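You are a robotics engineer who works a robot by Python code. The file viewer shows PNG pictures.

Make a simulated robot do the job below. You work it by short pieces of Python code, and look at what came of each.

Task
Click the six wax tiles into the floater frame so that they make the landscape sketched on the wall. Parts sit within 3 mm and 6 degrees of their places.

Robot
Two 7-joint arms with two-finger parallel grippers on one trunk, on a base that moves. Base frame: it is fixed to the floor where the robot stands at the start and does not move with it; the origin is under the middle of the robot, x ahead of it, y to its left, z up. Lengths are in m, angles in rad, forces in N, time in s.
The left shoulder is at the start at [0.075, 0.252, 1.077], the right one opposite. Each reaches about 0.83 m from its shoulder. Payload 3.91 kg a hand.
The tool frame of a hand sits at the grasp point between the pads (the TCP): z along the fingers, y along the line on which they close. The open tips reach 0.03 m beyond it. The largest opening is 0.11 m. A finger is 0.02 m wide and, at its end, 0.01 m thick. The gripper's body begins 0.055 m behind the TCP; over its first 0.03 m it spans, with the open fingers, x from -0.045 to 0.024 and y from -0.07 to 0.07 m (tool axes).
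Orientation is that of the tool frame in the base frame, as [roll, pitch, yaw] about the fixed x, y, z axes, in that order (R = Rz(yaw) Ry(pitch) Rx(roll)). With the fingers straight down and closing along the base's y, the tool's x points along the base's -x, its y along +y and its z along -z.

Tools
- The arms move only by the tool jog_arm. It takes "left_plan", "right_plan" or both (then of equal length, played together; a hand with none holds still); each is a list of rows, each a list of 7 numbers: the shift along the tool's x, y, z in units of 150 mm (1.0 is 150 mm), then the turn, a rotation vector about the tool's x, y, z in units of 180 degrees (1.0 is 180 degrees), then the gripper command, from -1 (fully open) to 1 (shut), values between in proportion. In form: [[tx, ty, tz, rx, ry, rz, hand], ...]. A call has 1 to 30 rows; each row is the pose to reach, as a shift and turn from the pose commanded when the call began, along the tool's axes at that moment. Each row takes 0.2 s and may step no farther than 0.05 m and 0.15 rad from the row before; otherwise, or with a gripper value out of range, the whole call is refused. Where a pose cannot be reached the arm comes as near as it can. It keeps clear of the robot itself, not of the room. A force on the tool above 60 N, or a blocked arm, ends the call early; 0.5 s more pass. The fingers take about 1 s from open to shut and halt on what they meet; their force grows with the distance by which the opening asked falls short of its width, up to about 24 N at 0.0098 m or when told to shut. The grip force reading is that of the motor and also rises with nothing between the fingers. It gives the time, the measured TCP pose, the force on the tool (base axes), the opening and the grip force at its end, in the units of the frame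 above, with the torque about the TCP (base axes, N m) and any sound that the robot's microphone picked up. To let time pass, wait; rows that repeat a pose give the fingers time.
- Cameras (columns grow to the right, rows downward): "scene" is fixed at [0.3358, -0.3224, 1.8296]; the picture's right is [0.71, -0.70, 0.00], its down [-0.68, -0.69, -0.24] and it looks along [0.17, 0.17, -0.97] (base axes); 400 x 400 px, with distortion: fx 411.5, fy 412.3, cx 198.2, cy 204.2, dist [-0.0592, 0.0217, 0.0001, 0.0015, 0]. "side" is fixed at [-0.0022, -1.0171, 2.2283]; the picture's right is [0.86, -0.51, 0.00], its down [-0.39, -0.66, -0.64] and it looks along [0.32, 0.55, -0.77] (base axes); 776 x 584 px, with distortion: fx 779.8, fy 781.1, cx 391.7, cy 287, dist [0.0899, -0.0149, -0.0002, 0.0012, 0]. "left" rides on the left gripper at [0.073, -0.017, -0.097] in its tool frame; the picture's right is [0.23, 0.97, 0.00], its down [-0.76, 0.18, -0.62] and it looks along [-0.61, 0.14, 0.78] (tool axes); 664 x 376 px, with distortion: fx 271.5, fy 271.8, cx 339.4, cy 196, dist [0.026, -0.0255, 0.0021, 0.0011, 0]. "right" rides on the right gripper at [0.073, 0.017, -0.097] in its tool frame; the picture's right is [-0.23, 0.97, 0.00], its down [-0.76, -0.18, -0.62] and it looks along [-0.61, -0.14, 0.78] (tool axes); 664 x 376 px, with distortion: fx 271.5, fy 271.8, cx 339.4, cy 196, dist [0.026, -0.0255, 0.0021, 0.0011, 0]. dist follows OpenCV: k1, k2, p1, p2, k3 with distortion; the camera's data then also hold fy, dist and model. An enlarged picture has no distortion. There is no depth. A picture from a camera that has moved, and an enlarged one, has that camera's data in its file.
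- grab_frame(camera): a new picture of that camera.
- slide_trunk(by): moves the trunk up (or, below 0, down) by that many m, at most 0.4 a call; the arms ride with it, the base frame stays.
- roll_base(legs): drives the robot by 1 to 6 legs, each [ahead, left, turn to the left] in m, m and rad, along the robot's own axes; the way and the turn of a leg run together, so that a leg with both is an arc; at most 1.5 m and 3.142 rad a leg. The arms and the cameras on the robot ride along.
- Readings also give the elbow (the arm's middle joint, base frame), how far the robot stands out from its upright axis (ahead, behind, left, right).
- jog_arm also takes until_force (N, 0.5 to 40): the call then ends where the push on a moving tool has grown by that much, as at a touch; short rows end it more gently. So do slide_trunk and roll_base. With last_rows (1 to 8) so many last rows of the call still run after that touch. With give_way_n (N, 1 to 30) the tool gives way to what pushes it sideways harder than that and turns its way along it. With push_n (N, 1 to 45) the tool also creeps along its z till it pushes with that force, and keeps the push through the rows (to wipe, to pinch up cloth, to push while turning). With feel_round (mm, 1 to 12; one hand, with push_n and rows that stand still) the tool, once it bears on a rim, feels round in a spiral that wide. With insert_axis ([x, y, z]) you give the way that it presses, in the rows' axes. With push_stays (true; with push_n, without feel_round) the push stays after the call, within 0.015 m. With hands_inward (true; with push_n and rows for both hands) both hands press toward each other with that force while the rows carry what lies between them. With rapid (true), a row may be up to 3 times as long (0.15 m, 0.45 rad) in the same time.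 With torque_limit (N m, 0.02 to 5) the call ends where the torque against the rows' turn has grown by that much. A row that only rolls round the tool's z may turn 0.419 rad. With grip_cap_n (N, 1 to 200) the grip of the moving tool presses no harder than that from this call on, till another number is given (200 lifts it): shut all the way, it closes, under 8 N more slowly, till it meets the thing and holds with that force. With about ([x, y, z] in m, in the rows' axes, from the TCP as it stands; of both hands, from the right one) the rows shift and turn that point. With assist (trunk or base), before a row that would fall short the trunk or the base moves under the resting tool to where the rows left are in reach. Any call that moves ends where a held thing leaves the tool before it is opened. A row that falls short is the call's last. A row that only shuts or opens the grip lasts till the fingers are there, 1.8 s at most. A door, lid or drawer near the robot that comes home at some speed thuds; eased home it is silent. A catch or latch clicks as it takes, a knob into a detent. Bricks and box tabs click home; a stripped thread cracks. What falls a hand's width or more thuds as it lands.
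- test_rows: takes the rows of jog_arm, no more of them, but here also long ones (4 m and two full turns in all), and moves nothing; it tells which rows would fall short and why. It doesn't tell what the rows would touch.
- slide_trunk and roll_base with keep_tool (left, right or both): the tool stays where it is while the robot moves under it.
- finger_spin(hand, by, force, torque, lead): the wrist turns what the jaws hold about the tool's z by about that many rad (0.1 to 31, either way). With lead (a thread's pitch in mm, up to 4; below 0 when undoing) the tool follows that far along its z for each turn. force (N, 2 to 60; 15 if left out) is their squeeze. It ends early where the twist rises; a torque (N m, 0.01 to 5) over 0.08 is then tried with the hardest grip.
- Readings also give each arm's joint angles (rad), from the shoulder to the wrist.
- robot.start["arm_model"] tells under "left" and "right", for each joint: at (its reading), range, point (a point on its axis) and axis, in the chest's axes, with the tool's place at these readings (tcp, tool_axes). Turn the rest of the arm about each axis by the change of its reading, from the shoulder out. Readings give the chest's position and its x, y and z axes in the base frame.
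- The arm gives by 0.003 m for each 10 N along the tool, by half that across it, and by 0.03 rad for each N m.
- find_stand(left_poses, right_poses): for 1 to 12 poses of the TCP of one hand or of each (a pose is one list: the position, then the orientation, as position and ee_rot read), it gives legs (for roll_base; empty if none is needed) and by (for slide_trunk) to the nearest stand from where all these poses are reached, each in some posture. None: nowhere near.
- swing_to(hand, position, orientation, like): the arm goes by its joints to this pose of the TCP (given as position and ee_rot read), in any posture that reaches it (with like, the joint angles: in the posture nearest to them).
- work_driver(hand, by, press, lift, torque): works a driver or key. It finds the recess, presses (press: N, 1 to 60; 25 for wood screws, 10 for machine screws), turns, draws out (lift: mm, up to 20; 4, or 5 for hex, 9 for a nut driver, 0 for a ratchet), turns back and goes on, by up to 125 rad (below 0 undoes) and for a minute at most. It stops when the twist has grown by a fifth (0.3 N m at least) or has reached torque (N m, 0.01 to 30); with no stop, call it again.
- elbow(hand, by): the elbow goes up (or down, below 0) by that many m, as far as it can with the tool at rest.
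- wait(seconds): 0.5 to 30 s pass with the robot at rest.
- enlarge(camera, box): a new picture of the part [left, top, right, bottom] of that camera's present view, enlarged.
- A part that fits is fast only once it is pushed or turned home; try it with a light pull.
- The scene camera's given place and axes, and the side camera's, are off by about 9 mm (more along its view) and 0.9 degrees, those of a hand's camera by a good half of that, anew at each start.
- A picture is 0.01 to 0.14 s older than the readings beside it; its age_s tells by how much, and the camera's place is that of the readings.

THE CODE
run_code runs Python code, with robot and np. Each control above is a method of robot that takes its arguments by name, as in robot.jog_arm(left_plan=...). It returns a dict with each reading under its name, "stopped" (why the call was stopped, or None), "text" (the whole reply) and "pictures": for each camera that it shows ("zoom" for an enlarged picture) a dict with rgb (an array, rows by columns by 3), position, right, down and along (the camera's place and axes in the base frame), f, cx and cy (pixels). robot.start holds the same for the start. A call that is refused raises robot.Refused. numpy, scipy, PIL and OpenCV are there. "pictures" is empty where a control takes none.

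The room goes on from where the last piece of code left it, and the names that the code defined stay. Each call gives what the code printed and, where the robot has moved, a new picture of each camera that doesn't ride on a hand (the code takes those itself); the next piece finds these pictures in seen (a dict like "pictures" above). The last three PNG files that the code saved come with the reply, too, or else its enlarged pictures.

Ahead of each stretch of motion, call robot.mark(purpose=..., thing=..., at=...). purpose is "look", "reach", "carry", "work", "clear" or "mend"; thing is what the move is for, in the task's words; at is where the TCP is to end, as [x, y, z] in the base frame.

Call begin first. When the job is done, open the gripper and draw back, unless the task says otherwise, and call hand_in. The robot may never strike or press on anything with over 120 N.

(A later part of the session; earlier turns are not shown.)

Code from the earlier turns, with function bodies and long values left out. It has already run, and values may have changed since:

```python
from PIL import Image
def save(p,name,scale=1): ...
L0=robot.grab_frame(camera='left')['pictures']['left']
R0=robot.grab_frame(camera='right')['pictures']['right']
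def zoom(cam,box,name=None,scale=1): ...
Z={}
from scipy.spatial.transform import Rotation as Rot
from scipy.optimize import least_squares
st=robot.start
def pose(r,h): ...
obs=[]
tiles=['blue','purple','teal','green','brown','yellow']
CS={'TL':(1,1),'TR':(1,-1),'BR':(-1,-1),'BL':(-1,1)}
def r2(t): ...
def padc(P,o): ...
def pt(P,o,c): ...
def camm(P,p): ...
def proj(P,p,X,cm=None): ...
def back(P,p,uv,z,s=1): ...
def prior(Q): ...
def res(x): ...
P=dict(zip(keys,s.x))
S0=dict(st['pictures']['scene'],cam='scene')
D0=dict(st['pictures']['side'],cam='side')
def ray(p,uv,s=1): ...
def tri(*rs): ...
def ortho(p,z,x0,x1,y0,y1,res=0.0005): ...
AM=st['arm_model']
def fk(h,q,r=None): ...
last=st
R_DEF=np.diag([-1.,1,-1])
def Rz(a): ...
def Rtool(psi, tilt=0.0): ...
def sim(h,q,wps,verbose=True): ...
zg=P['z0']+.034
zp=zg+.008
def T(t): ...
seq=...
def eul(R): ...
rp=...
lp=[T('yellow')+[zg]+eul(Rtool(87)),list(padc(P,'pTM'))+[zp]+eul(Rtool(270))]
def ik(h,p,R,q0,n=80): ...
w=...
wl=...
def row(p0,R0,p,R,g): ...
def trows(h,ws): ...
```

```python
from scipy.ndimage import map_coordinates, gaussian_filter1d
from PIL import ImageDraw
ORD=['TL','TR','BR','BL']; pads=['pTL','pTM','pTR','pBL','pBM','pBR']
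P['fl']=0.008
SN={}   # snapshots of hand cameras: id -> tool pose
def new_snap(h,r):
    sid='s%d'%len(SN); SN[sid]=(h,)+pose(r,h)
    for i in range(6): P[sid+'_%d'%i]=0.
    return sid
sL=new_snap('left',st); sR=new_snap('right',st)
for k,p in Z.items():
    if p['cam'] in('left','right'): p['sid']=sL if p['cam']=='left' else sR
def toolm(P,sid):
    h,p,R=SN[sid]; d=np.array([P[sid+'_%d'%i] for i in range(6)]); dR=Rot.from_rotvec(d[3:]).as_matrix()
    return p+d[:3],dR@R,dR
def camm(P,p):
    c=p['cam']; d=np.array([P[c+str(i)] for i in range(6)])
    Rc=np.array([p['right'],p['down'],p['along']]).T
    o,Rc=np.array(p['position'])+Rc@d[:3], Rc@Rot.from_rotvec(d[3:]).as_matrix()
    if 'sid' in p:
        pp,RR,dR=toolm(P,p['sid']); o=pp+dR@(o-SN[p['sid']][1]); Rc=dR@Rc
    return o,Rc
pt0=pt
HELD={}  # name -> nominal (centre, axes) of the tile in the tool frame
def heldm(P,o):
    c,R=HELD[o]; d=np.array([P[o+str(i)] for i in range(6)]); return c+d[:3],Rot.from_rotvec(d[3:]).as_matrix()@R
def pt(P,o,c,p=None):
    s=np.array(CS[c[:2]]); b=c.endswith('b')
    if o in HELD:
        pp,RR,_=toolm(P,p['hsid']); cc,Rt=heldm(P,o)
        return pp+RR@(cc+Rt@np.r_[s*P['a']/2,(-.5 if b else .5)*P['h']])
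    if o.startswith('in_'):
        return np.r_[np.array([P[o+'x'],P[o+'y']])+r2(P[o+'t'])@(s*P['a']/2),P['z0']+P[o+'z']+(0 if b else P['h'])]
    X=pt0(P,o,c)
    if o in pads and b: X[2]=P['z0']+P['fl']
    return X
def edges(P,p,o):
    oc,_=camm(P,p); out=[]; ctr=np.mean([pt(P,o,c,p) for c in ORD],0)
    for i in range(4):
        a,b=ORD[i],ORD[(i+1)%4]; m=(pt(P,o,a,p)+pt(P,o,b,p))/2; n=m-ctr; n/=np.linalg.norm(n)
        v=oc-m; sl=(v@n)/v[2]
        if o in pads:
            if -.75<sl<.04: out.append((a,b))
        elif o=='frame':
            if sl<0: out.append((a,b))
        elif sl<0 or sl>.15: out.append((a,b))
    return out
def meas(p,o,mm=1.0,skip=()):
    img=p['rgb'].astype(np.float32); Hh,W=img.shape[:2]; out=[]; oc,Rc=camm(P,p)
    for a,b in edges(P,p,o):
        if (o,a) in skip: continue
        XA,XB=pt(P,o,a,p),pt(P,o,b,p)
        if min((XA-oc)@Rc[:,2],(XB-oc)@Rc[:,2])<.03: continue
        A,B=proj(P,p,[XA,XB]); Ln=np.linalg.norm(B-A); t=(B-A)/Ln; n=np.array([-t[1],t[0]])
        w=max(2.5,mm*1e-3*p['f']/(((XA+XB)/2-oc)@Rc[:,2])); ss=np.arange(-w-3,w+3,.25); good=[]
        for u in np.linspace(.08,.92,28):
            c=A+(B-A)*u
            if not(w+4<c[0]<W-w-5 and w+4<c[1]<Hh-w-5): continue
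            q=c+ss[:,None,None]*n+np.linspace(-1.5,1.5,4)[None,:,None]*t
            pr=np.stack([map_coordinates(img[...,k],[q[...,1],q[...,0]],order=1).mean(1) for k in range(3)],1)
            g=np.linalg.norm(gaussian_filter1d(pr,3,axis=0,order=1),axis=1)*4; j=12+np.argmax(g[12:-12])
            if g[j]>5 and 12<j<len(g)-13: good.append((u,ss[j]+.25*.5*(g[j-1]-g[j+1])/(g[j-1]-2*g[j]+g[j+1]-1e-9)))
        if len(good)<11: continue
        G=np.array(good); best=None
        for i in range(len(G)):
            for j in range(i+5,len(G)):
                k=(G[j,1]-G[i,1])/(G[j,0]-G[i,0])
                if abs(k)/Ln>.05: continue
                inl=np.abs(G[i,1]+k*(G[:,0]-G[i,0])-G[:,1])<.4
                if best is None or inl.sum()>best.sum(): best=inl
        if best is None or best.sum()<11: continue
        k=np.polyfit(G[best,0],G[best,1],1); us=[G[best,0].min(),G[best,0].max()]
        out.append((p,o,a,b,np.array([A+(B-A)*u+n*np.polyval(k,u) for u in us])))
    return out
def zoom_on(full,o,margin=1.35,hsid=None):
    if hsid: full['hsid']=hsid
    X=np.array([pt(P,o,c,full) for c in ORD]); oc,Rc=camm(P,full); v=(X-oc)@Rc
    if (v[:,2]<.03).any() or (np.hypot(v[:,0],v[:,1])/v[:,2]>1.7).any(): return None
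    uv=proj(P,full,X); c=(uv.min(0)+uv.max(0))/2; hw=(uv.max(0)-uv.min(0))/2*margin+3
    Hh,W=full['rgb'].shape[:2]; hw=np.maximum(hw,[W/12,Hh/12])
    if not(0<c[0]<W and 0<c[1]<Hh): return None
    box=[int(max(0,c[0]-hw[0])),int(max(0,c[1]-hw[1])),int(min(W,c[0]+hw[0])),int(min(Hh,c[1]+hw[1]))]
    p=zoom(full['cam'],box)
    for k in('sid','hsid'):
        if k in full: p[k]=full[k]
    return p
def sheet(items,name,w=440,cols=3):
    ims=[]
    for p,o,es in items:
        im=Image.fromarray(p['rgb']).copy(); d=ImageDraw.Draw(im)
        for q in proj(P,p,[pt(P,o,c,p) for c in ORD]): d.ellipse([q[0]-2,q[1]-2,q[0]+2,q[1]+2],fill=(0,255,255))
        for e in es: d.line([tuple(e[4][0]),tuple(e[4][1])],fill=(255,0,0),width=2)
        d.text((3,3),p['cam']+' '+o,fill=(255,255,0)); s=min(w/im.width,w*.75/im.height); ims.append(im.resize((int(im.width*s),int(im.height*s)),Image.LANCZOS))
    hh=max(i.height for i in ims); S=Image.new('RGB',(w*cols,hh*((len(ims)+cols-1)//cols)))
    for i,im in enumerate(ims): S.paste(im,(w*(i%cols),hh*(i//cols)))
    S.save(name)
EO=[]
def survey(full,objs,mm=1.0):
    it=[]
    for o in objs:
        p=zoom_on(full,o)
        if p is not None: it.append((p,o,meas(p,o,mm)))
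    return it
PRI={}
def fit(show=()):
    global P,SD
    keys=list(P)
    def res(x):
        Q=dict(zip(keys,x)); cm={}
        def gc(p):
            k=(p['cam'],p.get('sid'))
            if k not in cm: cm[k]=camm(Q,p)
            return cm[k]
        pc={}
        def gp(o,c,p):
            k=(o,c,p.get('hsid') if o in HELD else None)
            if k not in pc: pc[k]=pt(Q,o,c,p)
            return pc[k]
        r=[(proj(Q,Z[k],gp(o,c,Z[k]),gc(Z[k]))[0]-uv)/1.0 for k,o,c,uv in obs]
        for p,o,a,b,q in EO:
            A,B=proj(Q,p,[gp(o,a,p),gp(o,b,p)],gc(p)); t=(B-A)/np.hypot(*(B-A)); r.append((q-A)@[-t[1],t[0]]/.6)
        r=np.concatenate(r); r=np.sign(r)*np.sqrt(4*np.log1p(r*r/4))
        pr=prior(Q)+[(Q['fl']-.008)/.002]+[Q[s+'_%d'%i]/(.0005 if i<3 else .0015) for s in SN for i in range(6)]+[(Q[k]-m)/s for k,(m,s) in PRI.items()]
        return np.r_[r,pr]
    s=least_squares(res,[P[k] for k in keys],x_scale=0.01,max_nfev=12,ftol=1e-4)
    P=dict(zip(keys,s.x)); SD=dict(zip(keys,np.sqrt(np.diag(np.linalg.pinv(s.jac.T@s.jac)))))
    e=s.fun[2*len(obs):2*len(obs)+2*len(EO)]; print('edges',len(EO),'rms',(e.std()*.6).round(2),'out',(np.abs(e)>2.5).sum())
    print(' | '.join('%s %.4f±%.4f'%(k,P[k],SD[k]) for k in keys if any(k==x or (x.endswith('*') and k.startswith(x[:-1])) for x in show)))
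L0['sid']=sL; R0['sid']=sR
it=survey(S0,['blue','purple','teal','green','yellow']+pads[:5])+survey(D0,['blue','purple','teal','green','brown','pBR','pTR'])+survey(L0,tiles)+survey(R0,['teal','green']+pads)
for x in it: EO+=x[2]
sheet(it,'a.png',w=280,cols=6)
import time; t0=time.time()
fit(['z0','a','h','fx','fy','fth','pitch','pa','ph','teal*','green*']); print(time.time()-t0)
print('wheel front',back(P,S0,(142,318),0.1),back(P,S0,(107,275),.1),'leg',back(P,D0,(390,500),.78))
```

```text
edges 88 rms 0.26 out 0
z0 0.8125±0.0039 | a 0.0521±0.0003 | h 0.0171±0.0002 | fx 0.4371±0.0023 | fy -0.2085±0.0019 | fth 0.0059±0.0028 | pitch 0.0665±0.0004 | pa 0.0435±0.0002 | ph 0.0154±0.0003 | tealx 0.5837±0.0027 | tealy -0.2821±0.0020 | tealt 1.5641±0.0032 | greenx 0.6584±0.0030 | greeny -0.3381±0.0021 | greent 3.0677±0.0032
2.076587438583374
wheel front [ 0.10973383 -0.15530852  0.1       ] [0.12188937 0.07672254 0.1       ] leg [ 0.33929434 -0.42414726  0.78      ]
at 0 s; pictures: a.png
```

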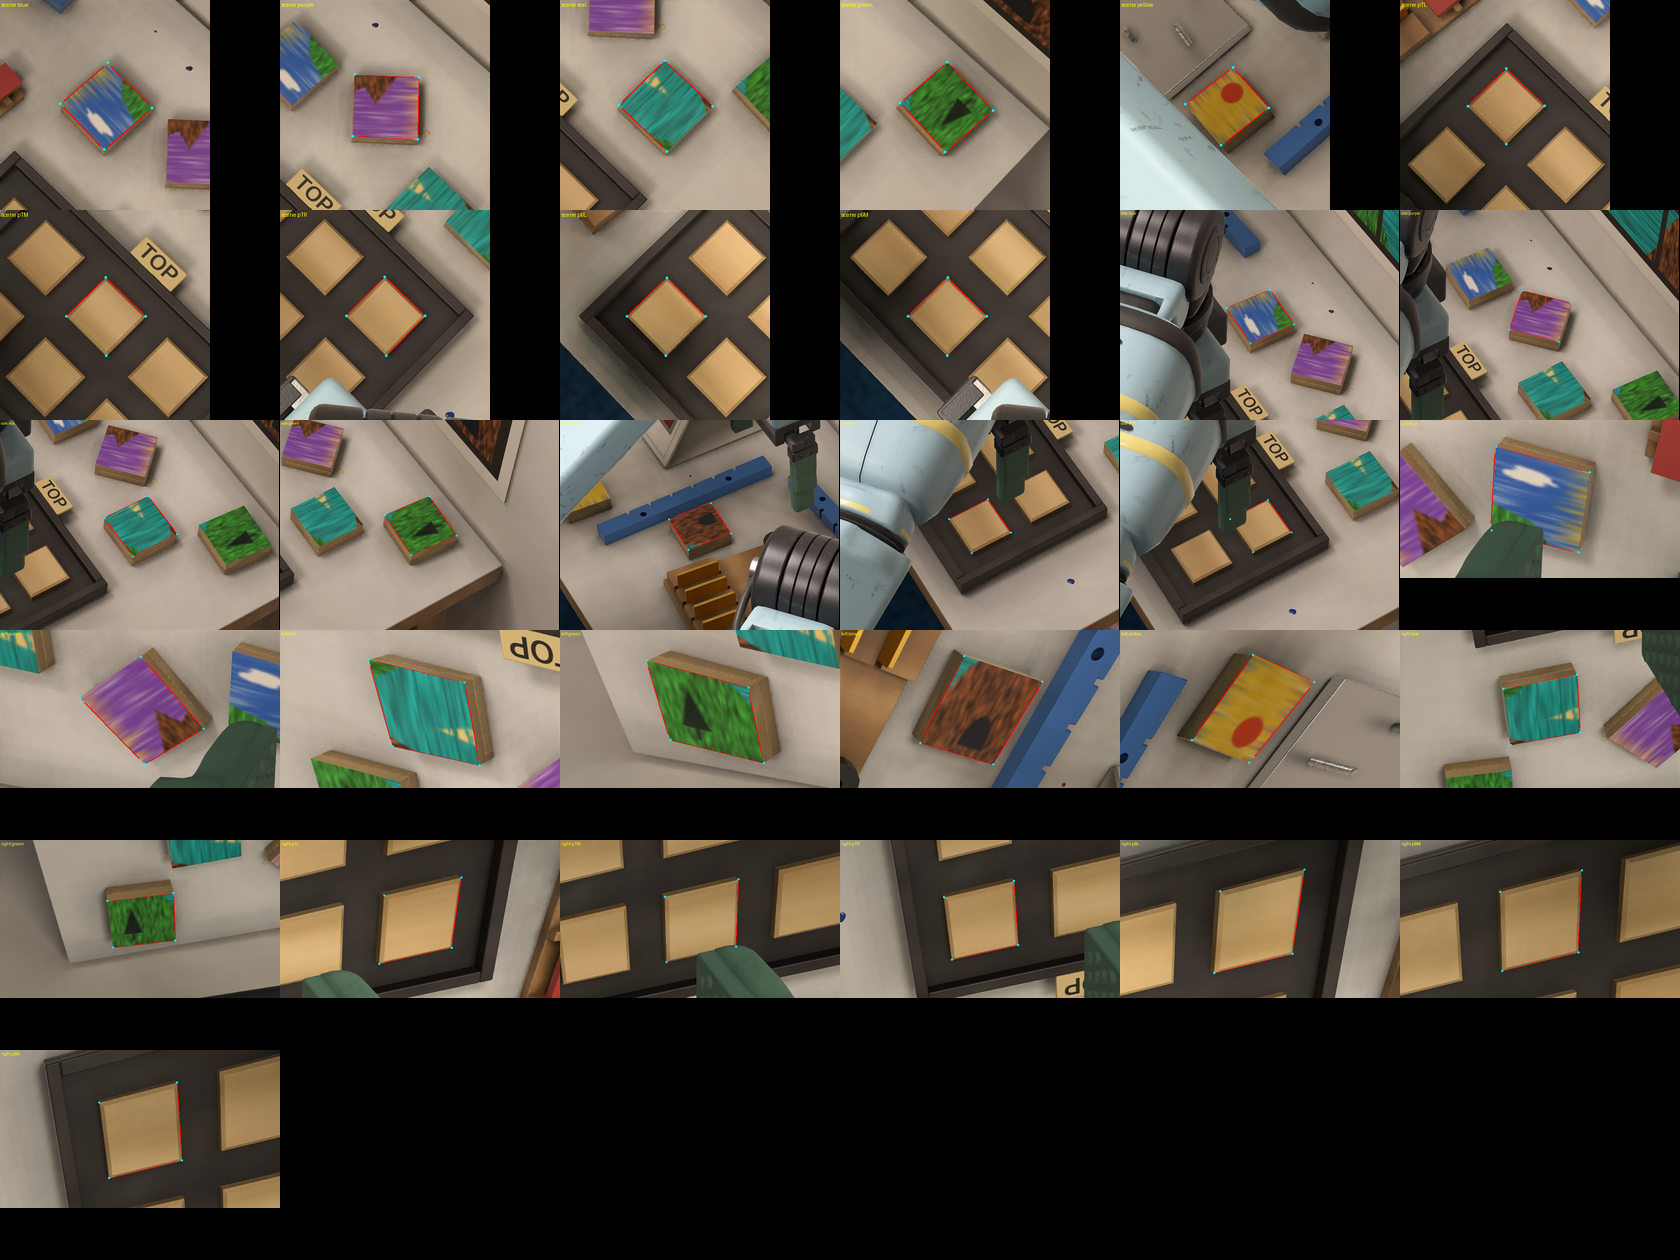

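```python
FZ={}
ims=[]
for h,full,boxes in(('left',L0,[[200,110,280,170],[420,155,500,215]]),('right',R0,[[195,150,275,210],[425,100,505,160]])):
    for sg,b in zip((-1,1),boxes):
        p=zoom(h,b); p['sid']=full['sid']; FZ[h,sg]=p
        pp,RR,_=toolm(P,p['sid']); im=Image.fromarray(p['rgb']).copy(); d=ImageDraw.Draw(im)
        X=[(.01,sg*.055,0),(.01,sg*.055,.03),(-.01,sg*.055,.03),(-.01,sg*.055,0)]
        uv=proj(P,p,pp+np.array(X)@RR.T); d.line([tuple(q) for q in uv],fill=(255,0,0))
        uv2=proj(P,p,pp+np.array([(.01,sg*.055,.03),(.01,sg*.065,.03),(.01,sg*.065,0.01)])@RR.T); d.line([tuple(q) for q in uv2],fill=(255,255,0))
        print(h,sg,uv.round(1).tolist()); ims.append(np.array(im))
save(np.vstack([np.hstack(ims[:2]),np.hstack(ims[2:])]),'a.png')
```

```text
left -1 [[158.0, 262.2], [300.1, 70.2], [299.1, 293.9], [171.1, 511.1]]
left 1 [[369.5, 291.1], [239.7, 70.3], [139.4, 249.6], [240.2, 482.2]]
right -1 [[185.4, 318.4], [311.9, 96.0], [413.0, 272.8], [315.1, 505.6]]
right 1 [[316.8, 321.0], [179.2, 126.5], [180.5, 347.3], [304.5, 564.9]]
at 0 s; pictures: a.png
```

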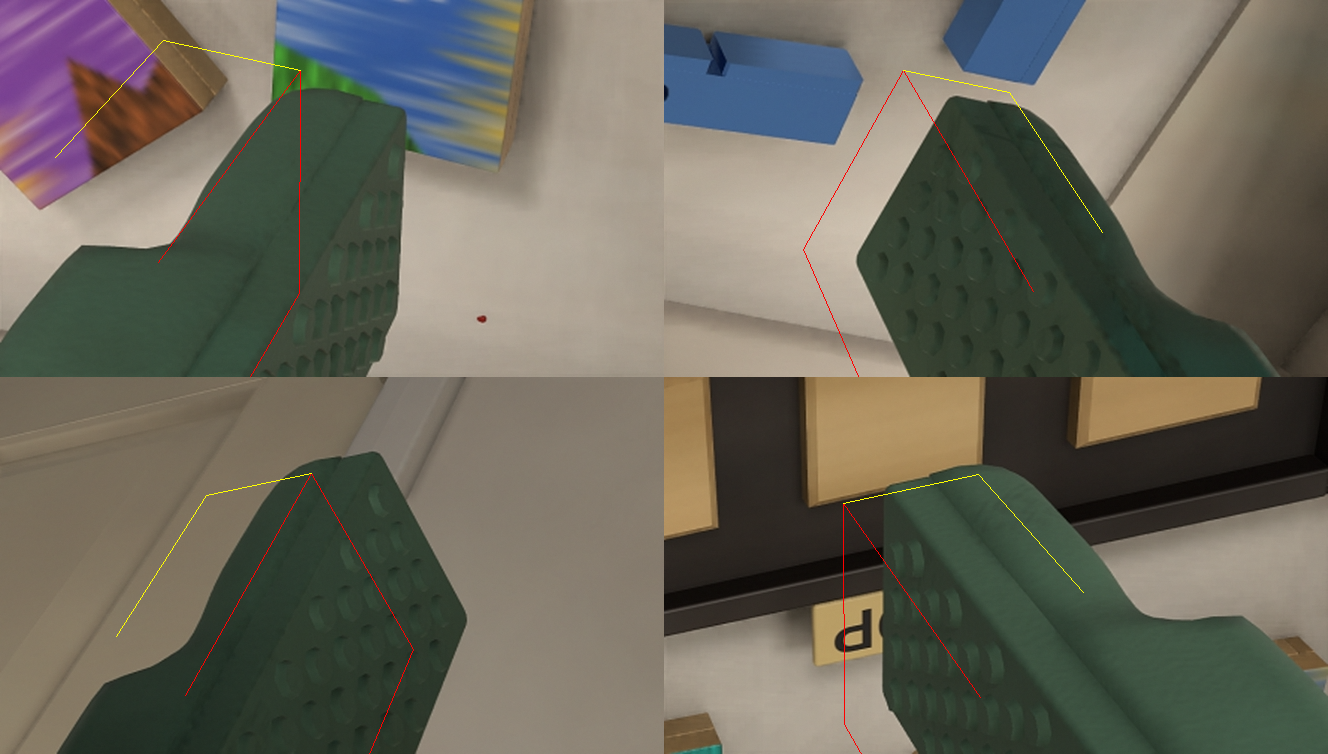

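```python
P.update(fw=.01,fz=.03,sx=.024,sz=-.06,sy1=.02,sy2=.04)
PRI.update(fw=(.01,.0005),fz=(.03,.0005),sx=(.023,.002))
TO=[]
for (h,sg),(a,b) in {('left',-1):((407,108),(398,320)),('left',1):((288,94),(191,260)),('right',-1):((378,72),(468,243)),('right',1):((220,109),(220,326))}.items():
    TO.append((FZ[h,sg],(lambda Q,sg=sg:[Q['fw'],sg*.055,Q['fz']]),np.array(a),3.))
    TO.append((FZ[h,sg],(lambda Q,sg=sg:[-Q['fw'],sg*.055,Q['fz']]),np.array(b),4.))
for full,uvs in((L0,[(384,530),(584,556),(991,612),(1133,631)]),(R0,[(302,607),(449,586),(871,526),(1078,498)])):
    for (sg,k),uv in zip([(-1,'sy2'),(-1,'sy1'),(1,'sy1'),(1,'sy2')],uvs):
        TO.append((full,(lambda Q,sg=sg,k=k:[Q['sx'],sg*Q[k],Q['sz']]),(np.array(uv)+.5)/2-.5,1.))
def tres(Q):
    r=[]
    for p,f,uv,s in TO:
        pp,RR,_=toolm(Q,p.get('tsid',p.get('sid'))); r.append((proj(Q,p,pp+RR@f(Q))[0]-uv)/s)
    return np.concatenate(r)
prior0=prior
def prior(Q): return prior0(Q)+list(tres(Q))
fit(['z0','a','h','fx','fy','fth','pitch','pa','ph','teal*','green*','left*','right*','fw','fz','sx','sz','sy1','sy2']); print(tres(P).round(1))
```

```text
edges 88 rms 0.26 out 0
z0 0.8193±0.0013 | a 0.0517±0.0001 | h 0.0170±0.0002 | fx 0.4344±0.0006 | fy -0.2142±0.0005 | fth 0.0056±0.0015 | pitch 0.0659±0.0002 | pa 0.0431±0.0001 | ph 0.0153±0.0003 | tealx 0.5799±0.0008 | tealy -0.2873±0.0006 | tealt 1.5639±0.0021 | greenx 0.6539±0.0010 | greeny -0.3428±0.0007 | greent 3.0675±0.0022 | left0 -0.0092±0.0003 | left1 -0.0018±0.0004 | left2 -0.0035±0.0005 | left3 0.0101±0.0018 | left4 0.0094±0.0015 | left5 0.0005±0.0014 | right0 -0.0013±0.0002 | right1 0.0016±0.0004 | right2 -0.0028±0.0005 | right3 -0.0035±0.0017 | right4 -0.0035±0.0016 | right5 0.0012±0.0014 | fw 0.0098±0.0001 | fz 0.0301±0.0005 | sx 0.0236±0.0004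 | sz -0.0627±0.0006 | sy1 0.0247±0.0002 | sy2 0.0451±0.0004
[-0.  -0.  -0.1 -0.7  0.2 -0.3 -0.4  0.6 -0.3  0.4  0.4  0.7  0.2  0.
 -0.4 -0.6  0.4 -0.2 -0.3 -0.1 -0.1  0.2 -0.1  0.3 -0.3  0.1  0.2 -0.1
 -0.  -0.   0.1 -0.2]
at 0 s; pictures: none, as the robot has not moved
```

```python
CM={h:np.r_[(np.array(st[h+'_position'])+fk(h,st[h+'_joint angles'],st)[0])/2,0,0] for h in('left','right')}
GW={'left':.11,'right':.11}
def gcmd(w): return float(np.clip(1-2*w/.11,-1,1))
def trap(t,a=.25):
    t=np.clip(t,0,1); v=1/(1-a)
    return np.where(t<a,v*t*t/(2*a),np.where(t>1-a,1-v*(1-t)**2/(2*a),v*(t-a/2)))
def path(h,tg,via=(),n=None,win=(0,1),vmax=.035,a=.25):
    from math import comb
    c=CM[h]; tg=np.array(tg,float); cp=np.array([c[:3]]+[np.array(v) for v in via]+[tg[:3]]); m=len(cp)-1
    u=np.linspace(0,1,300); B=sum(comb(m,i)*(u**i*(1-u)**(m-i))[:,None]*cp[i] for i in range(m+1))
    S=np.r_[0,np.cumsum(np.linalg.norm(np.diff(B,axis=0),axis=1))]+u*1e-9
    ang=np.radians(np.hypot(*(tg[3:]-c[3:])))
    if n is None: n=int(min(30,max(3,np.ceil(S[-1]/vmax/(1-a)),np.ceil(ang/.135/.88/(win[1]-win[0])))))
    t=np.arange(1,n+1)/n; s=trap(t,a)*S[-1]; w=trap((t-win[0])/(win[1]-win[0]),.12)
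    return np.c_[np.array([np.interp(s,S,B[:,k]) for k in range(3)]).T,c[3:]+w[:,None]*(tg[3:]-c[3:])]
def mkrows(h,W,ws):
    c=CM[h]; R0_=Rtool(c[3],c[4]); rows=[]; prev=np.zeros(3)
    for v,w in zip(W,np.broadcast_to(ws,len(W))):
        r=np.array(row(c[:3],R0_,v[:3],Rtool(v[3],v[4]),gcmd(w))); rv=r[3:6]; nn=np.linalg.norm(rv)
        if nn>1e-6 and np.linalg.norm(rv-2*rv/nn-prev)<np.linalg.norm(rv-prev): r[3:6]=rv-2*rv/nn
        prev=r[3:6].copy(); rows.append([float(x) for x in r])
    return rows
def report(h,r):
    p,R=pose(r,h); c=CM[h]
    print('t',r['time'],'stop',r['stopped'],'pos',p,'d_mm',((p-c[:3])*1e3).round(1),'drot',Rot.from_matrix(R@Rtool(c[3],c[4]).T).as_rotvec().round(3),'F',r[h+'_ft_force'],'M',r[h+'_moment'],'w',r[h+'_width'],'g',r[h+'_grip_force'],'\n  q',r[h+'_joint angles'],'elb',r[h+'_elbow'],'chest',r['chest position'])
    known=set(st.keys())
    for ln in r['text'].splitlines():
        if ln.split(':')[0] not in known: print('  >>',ln)
def run(h,W,ws=None,**kw):
    global last
    W=np.atleast_2d(np.array(W,float))
    if ws is None: ws=GW[h]
    r=robot.jog_arm(**{h+'_plan':mkrows(h,W,ws)},**kw); last=r
    CM[h]=W[-1].copy(); GW[h]=float(np.broadcast_to(ws,len(W))[-1]); report(h,r); return r
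def test(h,W):
    t=robot.test_rows(**{h+'_plan':mkrows(h,np.array(W,float),GW[h])})['text']; print('test:',t); return 'short' not in t
def mark(pu,th,at): robot.mark(purpose=pu,thing=th,at=[float(x) for x in at[:3]])
def snap(h):
    r=robot.grab_frame(camera=h); p=r['pictures'][h]; p['cam']=h
    p['sid']=new_snap(h,r if h+'_position' in r else last); p['hsid']=p['sid']; return p
h='right'
tg=[P['tealx'],P['tealy'],P['z0']+.034+.04,np.degrees(P['tealt'])-90,0]
W=path(h,tg,via=[[tg[0]-.02,tg[1],tg[2]+.1]])
if test(h,W):
    mark('reach','teal wax tile',tg); r=run(h,W,np.linspace(.11,.072,len(W)))
    F=snap(h); save(F,'b.png',2)
    it=survey(F,['teal','green','purple','blue'],1.8); sheet(it,'a.png',cols=2,w=600)
```

```text
test: every row is in reach
t 3.4 stop None pos [ 0.5781 -0.2875  0.8919] d_mm [-1.8 -0.2 -1.4] drot [-0.005 -0.002 -0.002] F [0.4, 0.4, -0.5] M [0.01, -0.01, -0.01] w 0.0723 g 0.0 
  q [-0.599, 2.454, 0.918, 1.522, -1.213, 1.237, -2.468] elb [0.332, -0.4433, 1.1733] chest [0.0575, 0.0003, 1.0878]
  >> right joints allow a turn about the tool's z of: [5.411, -0.524]
at 3 s; pictures: scene, side, b.png, a.png
```

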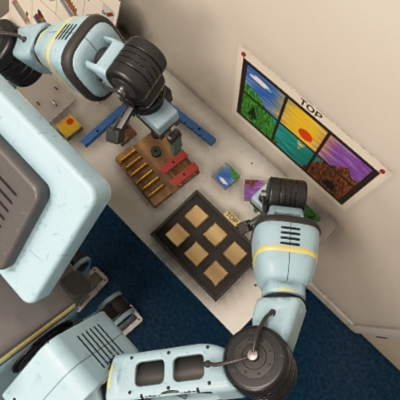

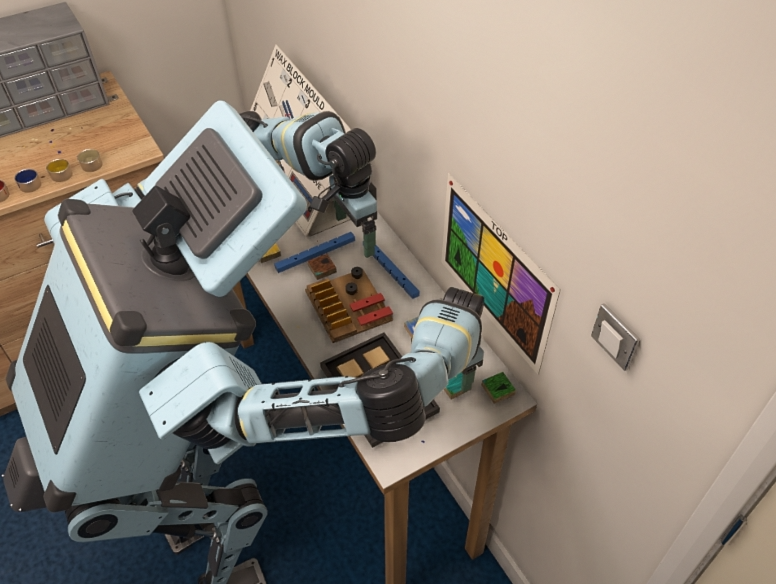

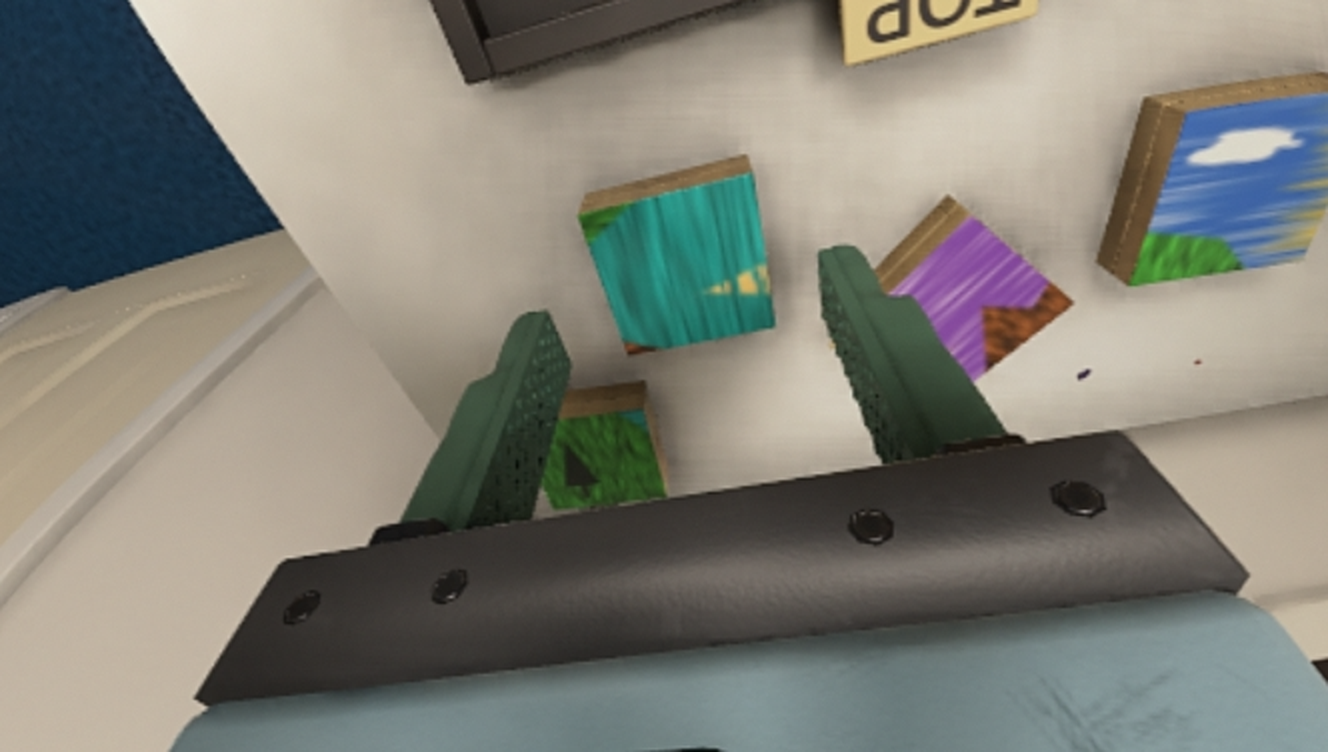

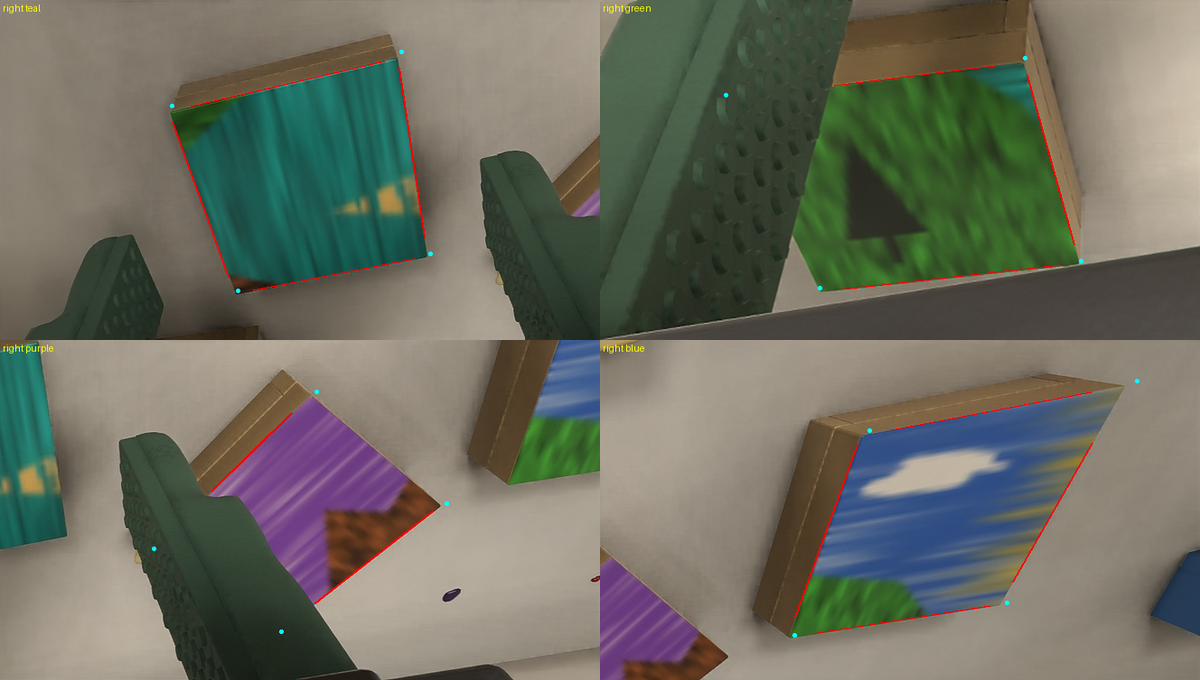

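```python
for x in it: EO+=x[2]
it=survey(S0,['pBR'])
for x in it: EO+=x[2]
fit(['z0','a','h','fx','fy','fth','pitch','pa','ph','teal*','green*','right*',F['sid']+'_*'])
print(SN[F['sid']][1], toolm(P,F['sid'])[0], fk(h,last['right_joint angles'])[0], CM[h])
# frame floor height from the foot of a block's corner
for uv,o,c in (((335,699),'pBR','BR'),((579,574),'pTR','BR')):
    oo,d=ray(Z['D_fr'],uv,1.5); X=pt(P,o,c); k=(X[:2]-oo[:2])@d[:2]/(d[:2]@d[:2]); print('floor',(oo+k*d)[2]-P['z0'])
print(tri(ray(Z['D_fr'],(338,675),1.5),ray(Z['R_fr'],(344,299),2))[0]-pt(P,'pBR','BR'))
```

```text
edges 104 rms 0.26 out 0
z0 0.8182±0.0009 | a 0.0519±0.0001 | h 0.0170±0.0002 | fx 0.4349±0.0004 | fy -0.2146±0.0004 | fth 0.0058±0.0014 | pitch 0.0661±0.0001 | pa 0.0432±0.0001 | ph 0.0153±0.0003 | tealx 0.5807±0.0005 | tealy -0.2878±0.0004 | tealt 1.5634±0.0019 | greenx 0.6550±0.0006 | greeny -0.3435±0.0005 | greent 3.0679±0.0019 | right0 -0.0012±0.0002 | right1 0.0016±0.0004 | right2 -0.0028±0.0005 | right3 -0.0031±0.0013 | right4 -0.0043±0.0013 | right5 0.0019±0.0012 | s2_0 -0.0004±0.0004 | s2_1 0.0004±0.0004 | s2_2 0.0000±0.0004 | s2_3 0.0009±0.0011 | s2_4 0.0009±0.0012 | s2_5 -0.0013±0.0011
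[ 0.5781 -0.2875  0.8919] [ 0.57774243 -0.28705609  0.89191497] [ 0.57889115 -0.2865833   0.89208164] [ 0.5798565  -0.28725089  0.89325529 -0.39390378  0.        ]
floor 0.010732982979972605
floor 0.010157957378700844
[0.00218413 0.00177733 0.00202016]
at 3 s; pictures: 069_zoom.png
```

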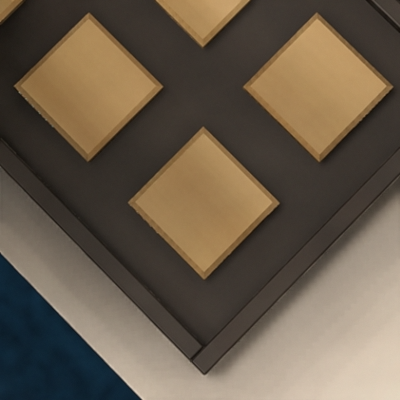

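```python
P['fl']=.010
def actual(F):
    p,R,_=toolm(P,F['sid']); h=F['cam']; c=CM[h]
    dr=Rot.from_matrix(R@Rtool(c[3],c[4]).T).as_rotvec()
    return p,R,dr
def wrap90(a): return (a+45)%90-45
def grasp_pose(t,psi,tilt,tip=.004):
    psi=psi+wrap90(np.degrees(P[t+'t'])-psi); R=Rtool(psi,tilt)
    zc=(tip+.017)/2   # middle of the gripped band
    p=np.array([P[t+'x'],P[t+'y'],P['z0']+zc])-R[:,2]*(.03-(zc-tip)/-R[2,2])
    return np.r_[p,psi,tilt]
def pick(h,t,F,tip=.004):
    p,R,dr=actual(F); c=CM[h].copy(); g=grasp_pose(t,c[3],c[4],tip)
    tg=g.copy(); tg[:3]+=c[:3]-p; tg[3]-=np.degrees(dr[2])
    W=path(h,tg,via=[[tg[0],tg[1],tg[2]+.02]],n=5,a=.35)
    mark('reach',t+' wax tile',g)
    return run(h,np.vstack([W,W[-1:],W[-1:]]),[GW[h]]*(len(W)+1)+[0.])
def held(h,t,mm=1.5):
    F=snap(h); p,R,_=toolm(P,F['sid']); o='h_'+t
    c=R.T@(np.array([P[t+'x'],P[t+'y'],P['z0']+P['h']/2])-p); c[1]=0
    cm=CM[h]; k=np.round((np.degrees(P[t+'t'])-cm[3])/90)*90
    HELD[o]=(c,Rtool(0,cm[4]).T@Rz(np.radians(k)))
    for i,s in enumerate([.002,.0004,.002,.006,.02,.004]): P[o+str(i)]=0.; PRI[o+str(i)]=(0,s)
    it=survey(F,[o],mm)
    return F,it
r=pick(h,'teal',F)
F,it=held(h,'teal'); it+=survey(F,['purple','blue'],1.2); sheet(it,'a.png',cols=2,w=600); save(F,'b.png',1.5)
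```

```text
t 5.8 stop None pos [ 0.5821 -0.2881  0.8541] d_mm [-0.8 -0.1  0.6] drot [-0.005 -0.002 -0.004] F [-0.3, 0.8, 0.5] M [-0.04, 0.01, 0.01] w 0.0512 g 23.9 
  q [-0.667, 2.471, 0.894, 1.494, -1.236, 1.166, -2.475] elb [0.3388, -0.4375, 1.1578] chest [0.0576, 0.0002, 1.0878]
  >> left_mean force: [-0.33, -0.03, 0.21]
  >> right_mean force: [-0.1, 0.17, 0.06]
  >> right joints allow a turn about the tool's z of: [5.411, -0.524]
at 6 s; pictures: scene, side, a.png, b.png
```

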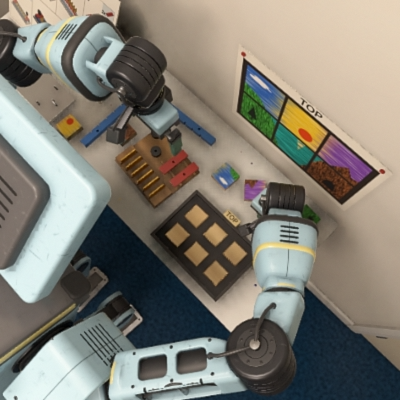

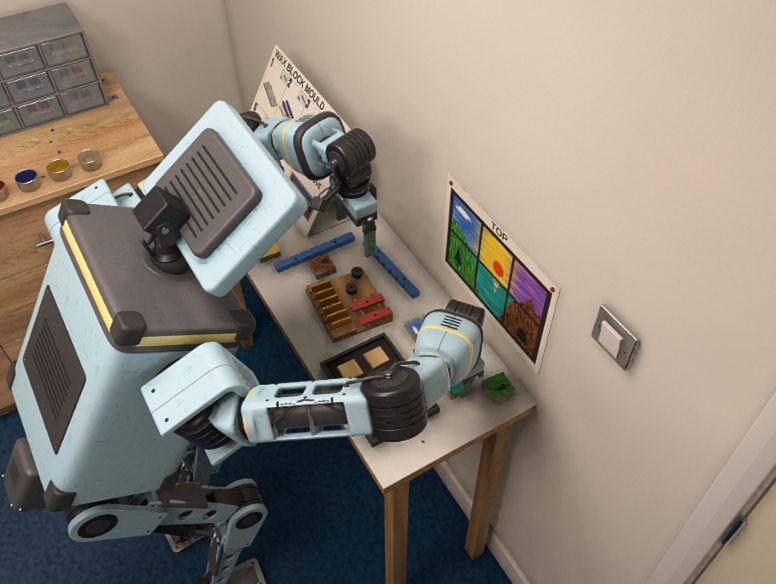

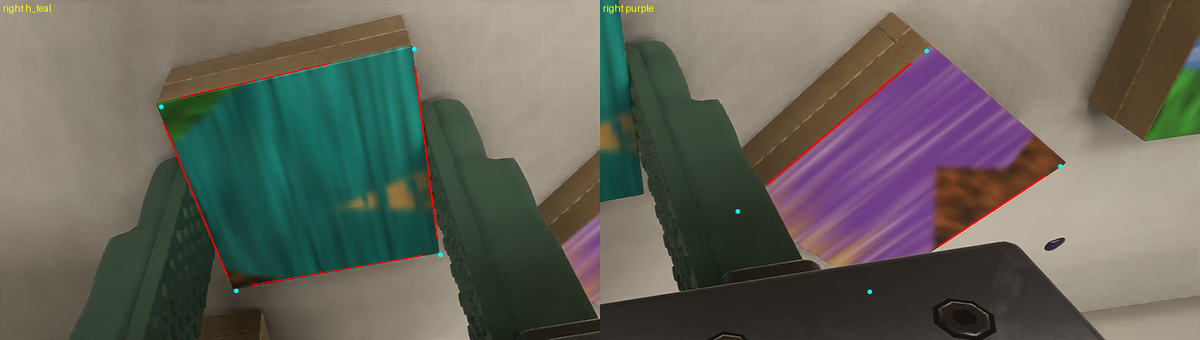

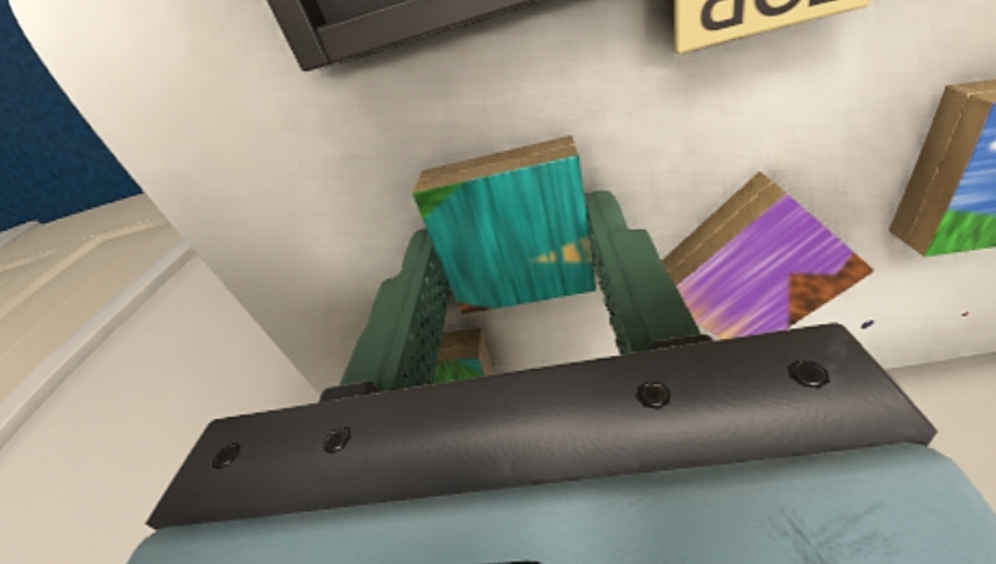

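```python
def add(it):
    for x in it: EO.extend(x[2])
add(it); fit(['z0','h_teal*',F['sid']+'_*'])
def carry(h,t,pd,F,psi,lift=.07,clear=.025,win=(.1,.95),go=True,via=None):
    o='h_'+t; cc,Rt=heldm(P,o); c=CM[h].copy(); p,R,dr=actual(F)
    Rn=Rtool(psi,c[4]); u=(Rn@Rt)[:,0]; dpsi=np.degrees(P['fth']-np.arctan2(u[1],u[0])); assert abs(dpsi)<8,dpsi
    psi+=dpsi; Rn=Rtool(psi,c[4]); g=np.r_[padc(P,pd),P['z0']+clear+P['h']/2]-Rn@cc
    tg=np.r_[g+.7*(c[:3]-p),psi-np.degrees(dr[2])*.7,c[4]]
    W=path(h,tg,via=via or [c[:3]+[0,0,lift],c[:3]+[0,0,lift],np.r_[tg[:2],c[2]+lift]],win=win)
    print('n',len(W),'tg',tg.round(4))
    if test(h,W) and go:
        mark('carry',t+' wax tile',g); return run(h,W)
r=carry(h,'teal','pBM',F,-90)
F=snap(h); save(F,'b.png',1.5); it=survey(F,['h_teal']+pads,1.5); sheet(it,'a.png',cols=3,w=500)
```

```text
edges 110 rms 0.26 out 0
z0 0.8183±0.0008 | s3_0 0.0003±0.0004 | s3_1 0.0002±0.0004 | s3_2 -0.0002±0.0004 | s3_3 -0.0005±0.0014 | s3_4 0.0004±0.0014 | s3_5 -0.0001±0.0015 | h_teal0 0.0016±0.0003 | h_teal1 -0.0004±0.0001 | h_teal2 -0.0010±0.0006 | h_teal3 -0.0022±0.0045 | h_teal4 0.0027±0.0053 | h_teal5 -0.0008±0.0023
n 16 tg [  0.4025  -0.218    0.8779 -89.5567   0.    ]
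test: every row is in reach
t 9.6 stop None pos [ 0.4019 -0.2201  0.8766] d_mm [-0.6 -2.1 -1.3] drot [-0.     0.003 -0.004] F [0.3, 0.5, 0.5] M [-0.02, -0.01, 0.02] w 0.0512 g 24.1 
  q [-0.401, 2.36, 0.803, 2.253, -1.395, 1.082, -0.316] elb [0.2885, -0.4735, 1.2068] chest [0.0576, 0.0002, 1.0876]
  >> right joints allow a turn about the tool's z of: [3.316, -2.618]
at 10 s; pictures: scene, side, b.png, a.png
```

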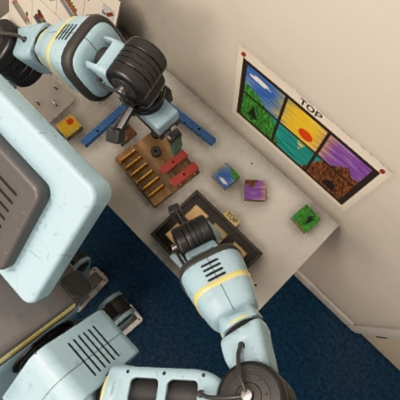

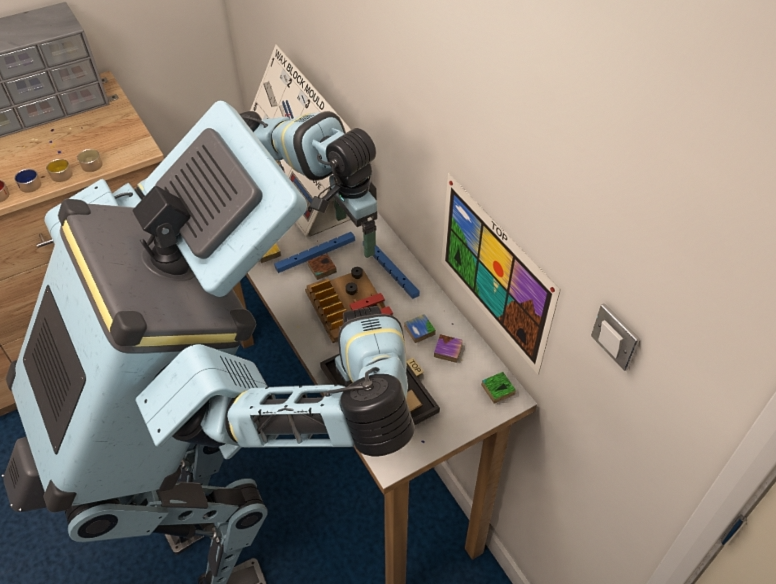

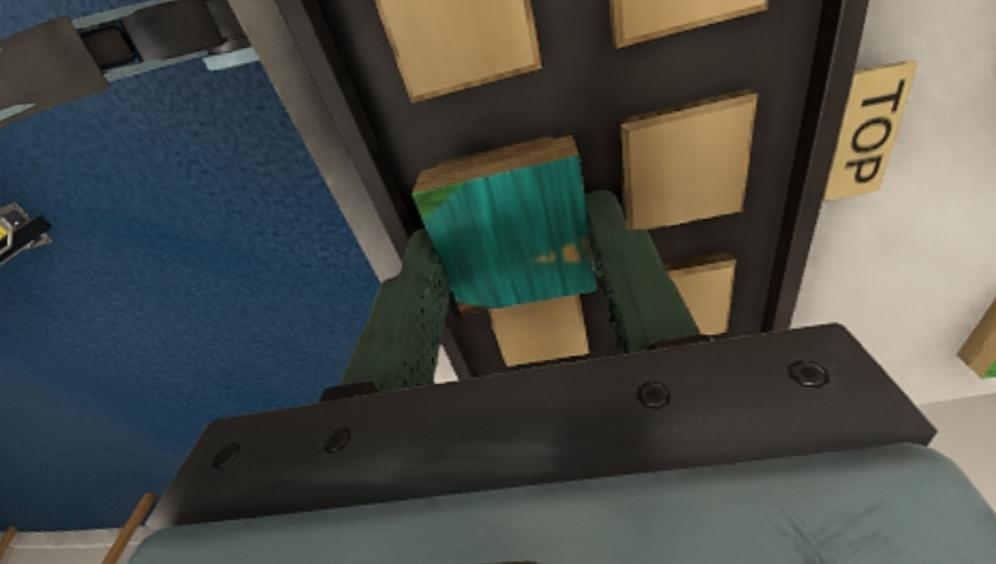

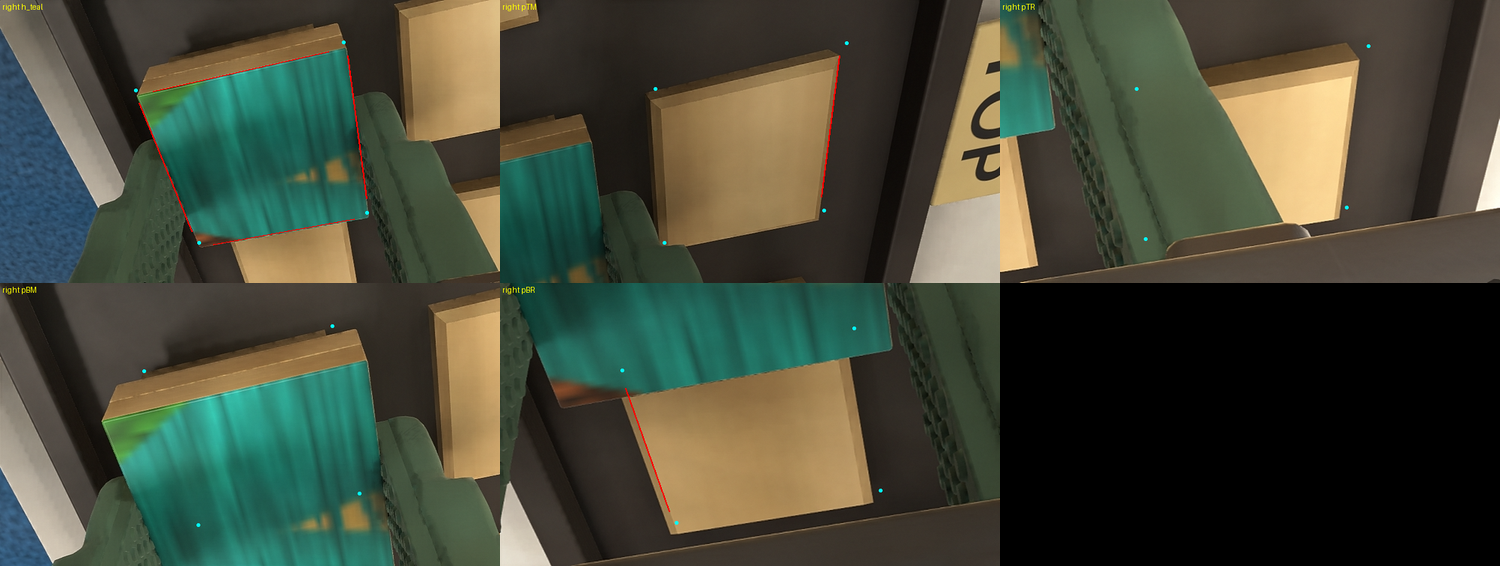

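```python
ps={}
for e in EO+[(F,)]:
    p=e[0]
    if 'sid' in p: ps.setdefault(p['sid'],[]).append(p)
for sid,l in ps.items():
    _,pp,RR=SN[sid]
    for p in (l[0],l[-1]):
        print(sid,p['cam'],(RR.T@(p['position']-pp)).round(4),(RR.T@p['along']).round(4),(RR.T@p['right']).round(4))
print(robot.grab_frame(camera='right').keys())
print(F['position'],it[0][0]['position'], fk(h,last['right_joint angles'])[0],last['right_position'])
```

```text
s0 left [ 0.0735 -0.0168 -0.0968] [-0.6081  0.1415  0.7812] [0.2279 0.9738 0.0011]
s0 left [ 0.0735 -0.0168 -0.0968] [-0.6081  0.1415  0.7812] [0.2279 0.9738 0.0011]
s1 right [ 0.074   0.017  -0.0961] [-0.6074 -0.1415  0.7818] [-0.2286  0.9735 -0.0014]
s1 right [ 0.074   0.017  -0.0961] [-0.6074 -0.1415  0.7818] [-0.2286  0.9735 -0.0014]
s2 right [ 0.0729  0.0174 -0.0961] [-0.608  -0.1412  0.7813] [-2.260e-01  9.741e-01  2.000e-04]
s2 right [ 0.0729  0.0174 -0.0961] [-0.608  -0.1412  0.7813] [-2.260e-01  9.741e-01  2.000e-04]
s3 right [ 0.0743  0.0168 -0.0972] [-0.6059 -0.1412  0.783 ] [-0.2258  0.9742  0.001 ]
s3 right [ 0.0743  0.0168 -0.0972] [-0.6059 -0.1412  0.783 ] [-0.2258  0.9742  0.001 ]
s4 right [ 0.0735  0.017  -0.0982] [-0.6063 -0.1415  0.7826] [-2.277e-01  9.737e-01 -3.000e-04]
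s4 right [ 0.0735  0.017  -0.0982] [-0.6063 -0.1415  0.7826] [-2.277e-01  9.737e-01 -3.000e-04]
dict_keys(['stopped', 'text', 'taken', 'pictures'])
[ 0.4188 -0.1465  0.9748] [ 0.4188 -0.1465  0.9748] [ 0.40262527 -0.21927001  0.87730416] [0.4019, -0.2201, 0.8766]
at 10 s; pictures: none, as the robot has not moved
```

```python
EXT={}
for c,sg in(('left',1),('right',-1)):
    al=np.array([-.607,sg*.1414,.782]); al/=np.linalg.norm(al); ri=np.array([sg*.2269,.9739,0]); ri-=al*(al@ri); ri/=np.linalg.norm(ri)
    EXT[c]=(np.array([.0735,-sg*.017,-.097]),np.array([ri,np.cross(al,ri),al]).T)
def fuse(sid,p):
    c,pp,RR=SN[sid]; Rc=Rot.from_matrix(np.array([p['right'],p['down'],p['along']]).T).as_matrix()
    R2=Rc@EXT[c][1].T; p2=p['position']-R2@EXT[c][0]
    SN[sid]=(c,(pp+p2)/2,Rot.from_matrix([RR,R2]).mean().as_matrix())
for sid,l in ps.items(): fuse(sid,l[0])
def camm(P,p):
    c=p['cam']; d=np.array([P[c+str(i)] for i in range(6)])
    if 'sid' in p:
        pp,RR,_=toolm(P,p['sid']); o=pp+RR@EXT[c][0]; Rc=RR@EXT[c][1]
    else: o=np.array(p['position']); Rc=np.array([p['right'],p['down'],p['along']]).T
    return o+Rc@d[:3], Rc@Rot.from_rotvec(d[3:]).as_matrix()
def snap(h):
    p=robot.grab_frame(camera=h)['pictures'][h]; p['cam']=h
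    p['sid']=new_snap(h,last); p['hsid']=p['sid']; fuse(p['sid'],p); return p
# seed with corner points read in the picture
Z['F4']=F
obs+=[('F4',o,c,(np.array(uv)+.5)/1.5-.5) for o,c,uv in [('pBL','BR',(413,101)),('pBL','TR',(541,68)),('pTL','BR',(616,48)),('pTL','TR',(767,10)),('pTM','TR',(742,211)),('pBR','BR',(507,366)),('pBR','TR',(589,353))]]
fit(['z0','fx','fy'])
def remeas(it,mm=.7): return [(p,o,meas(p,o,mm)) for p,o,_ in it]
def zoomF(F,box):
    p=zoom(F['cam'],box); p['sid']=F['sid']; p['hsid']=F['hsid']; return p
pz=zoomF(F,[240,0,520,158])
it=remeas(it[:3]+it[4:]+[(pz,'pBL',0),(pz,'pTL',0)]); add(it)
fit(['z0','a','h','fx','fy','fth','pitch','pa','ph','h_teal*','right*',F['sid']+'_*','s3_*','s2_*','s1_*'])
sheet(it,'a.png',cols=3,w=500)
def tile_now(F,t):
    p,R,_=toolm(P,F['sid']); cc,Rt=heldm(P,'h_'+t); return p+R@cc,Rot.from_matrix(R@Rt).as_rotvec()
c,rv=tile_now(F,'teal'); print('tile-pad mm',((c[:2]-padc(P,'pBM'))*1e3).round(2),'bottom',c[2]-P['h']/2-P['z0'],'rot',rv.round(4))
```

```text
edges 110 rms 0.26 out 0
z0 0.8183±0.0007 | fx 0.4339±0.0003 | fy -0.2150±0.0003
edges 122 rms 0.26 out 0
z0 0.8184±0.0007 | a 0.0518±0.0001 | h 0.0170±0.0002 | fx 0.4339±0.0003 | fy -0.2150±0.0003 | fth 0.0054±0.0013 | pitch 0.0660±0.0001 | pa 0.0432±0.0001 | ph 0.0153±0.0003 | right0 -0.0013±0.0002 | right1 0.0008±0.0004 | right2 -0.0027±0.0005 | right3 -0.0028±0.0011 | right4 -0.0042±0.0012 | right5 0.0023±0.0011 | s1_0 -0.0002±0.0004 | s1_1 -0.0005±0.0004 | s1_2 -0.0001±0.0004 | s1_3 -0.0005±0.0011 | s1_4 -0.0006±0.0011 | s1_5 -0.0007±0.0009 | s2_0 -0.0005±0.0003 | s2_1 0.0002±0.0003 | s2_2 0.0002±0.0003 | s2_3 0.0005±0.0010 | s2_4 0.0006±0.0012 | s2_5 -0.0010±0.0010 | s3_0 -0.0000±0.0004 | s3_1 -0.0000±0.0004 | s3_2 -0.0002±0.0004 | s3_3 -0.0004±0.0014 | s3_4 0.0002±0.0014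 | s3_5 0.0001±0.0014 | h_teal0 0.0015±0.0002 | h_teal1 -0.0002±0.0001 | h_teal2 -0.0007±0.0006 | h_teal3 -0.0011±0.0039 | h_teal4 0.0020±0.0039 | h_teal5 0.0003±0.0020 | s4_0 0.0008±0.0003 | s4_1 0.0008±0.0003 | s4_2 0.0002±0.0003 | s4_3 0.0001±0.0013 | s4_4 -0.0002±0.0014 | s4_5 0.0010±0.0010
tile-pad mm [ 1.55 -1.13] bottom 0.023807367180707528 rot [0.0024 0.001  0.0044]
at 10 s; pictures: a.png
```

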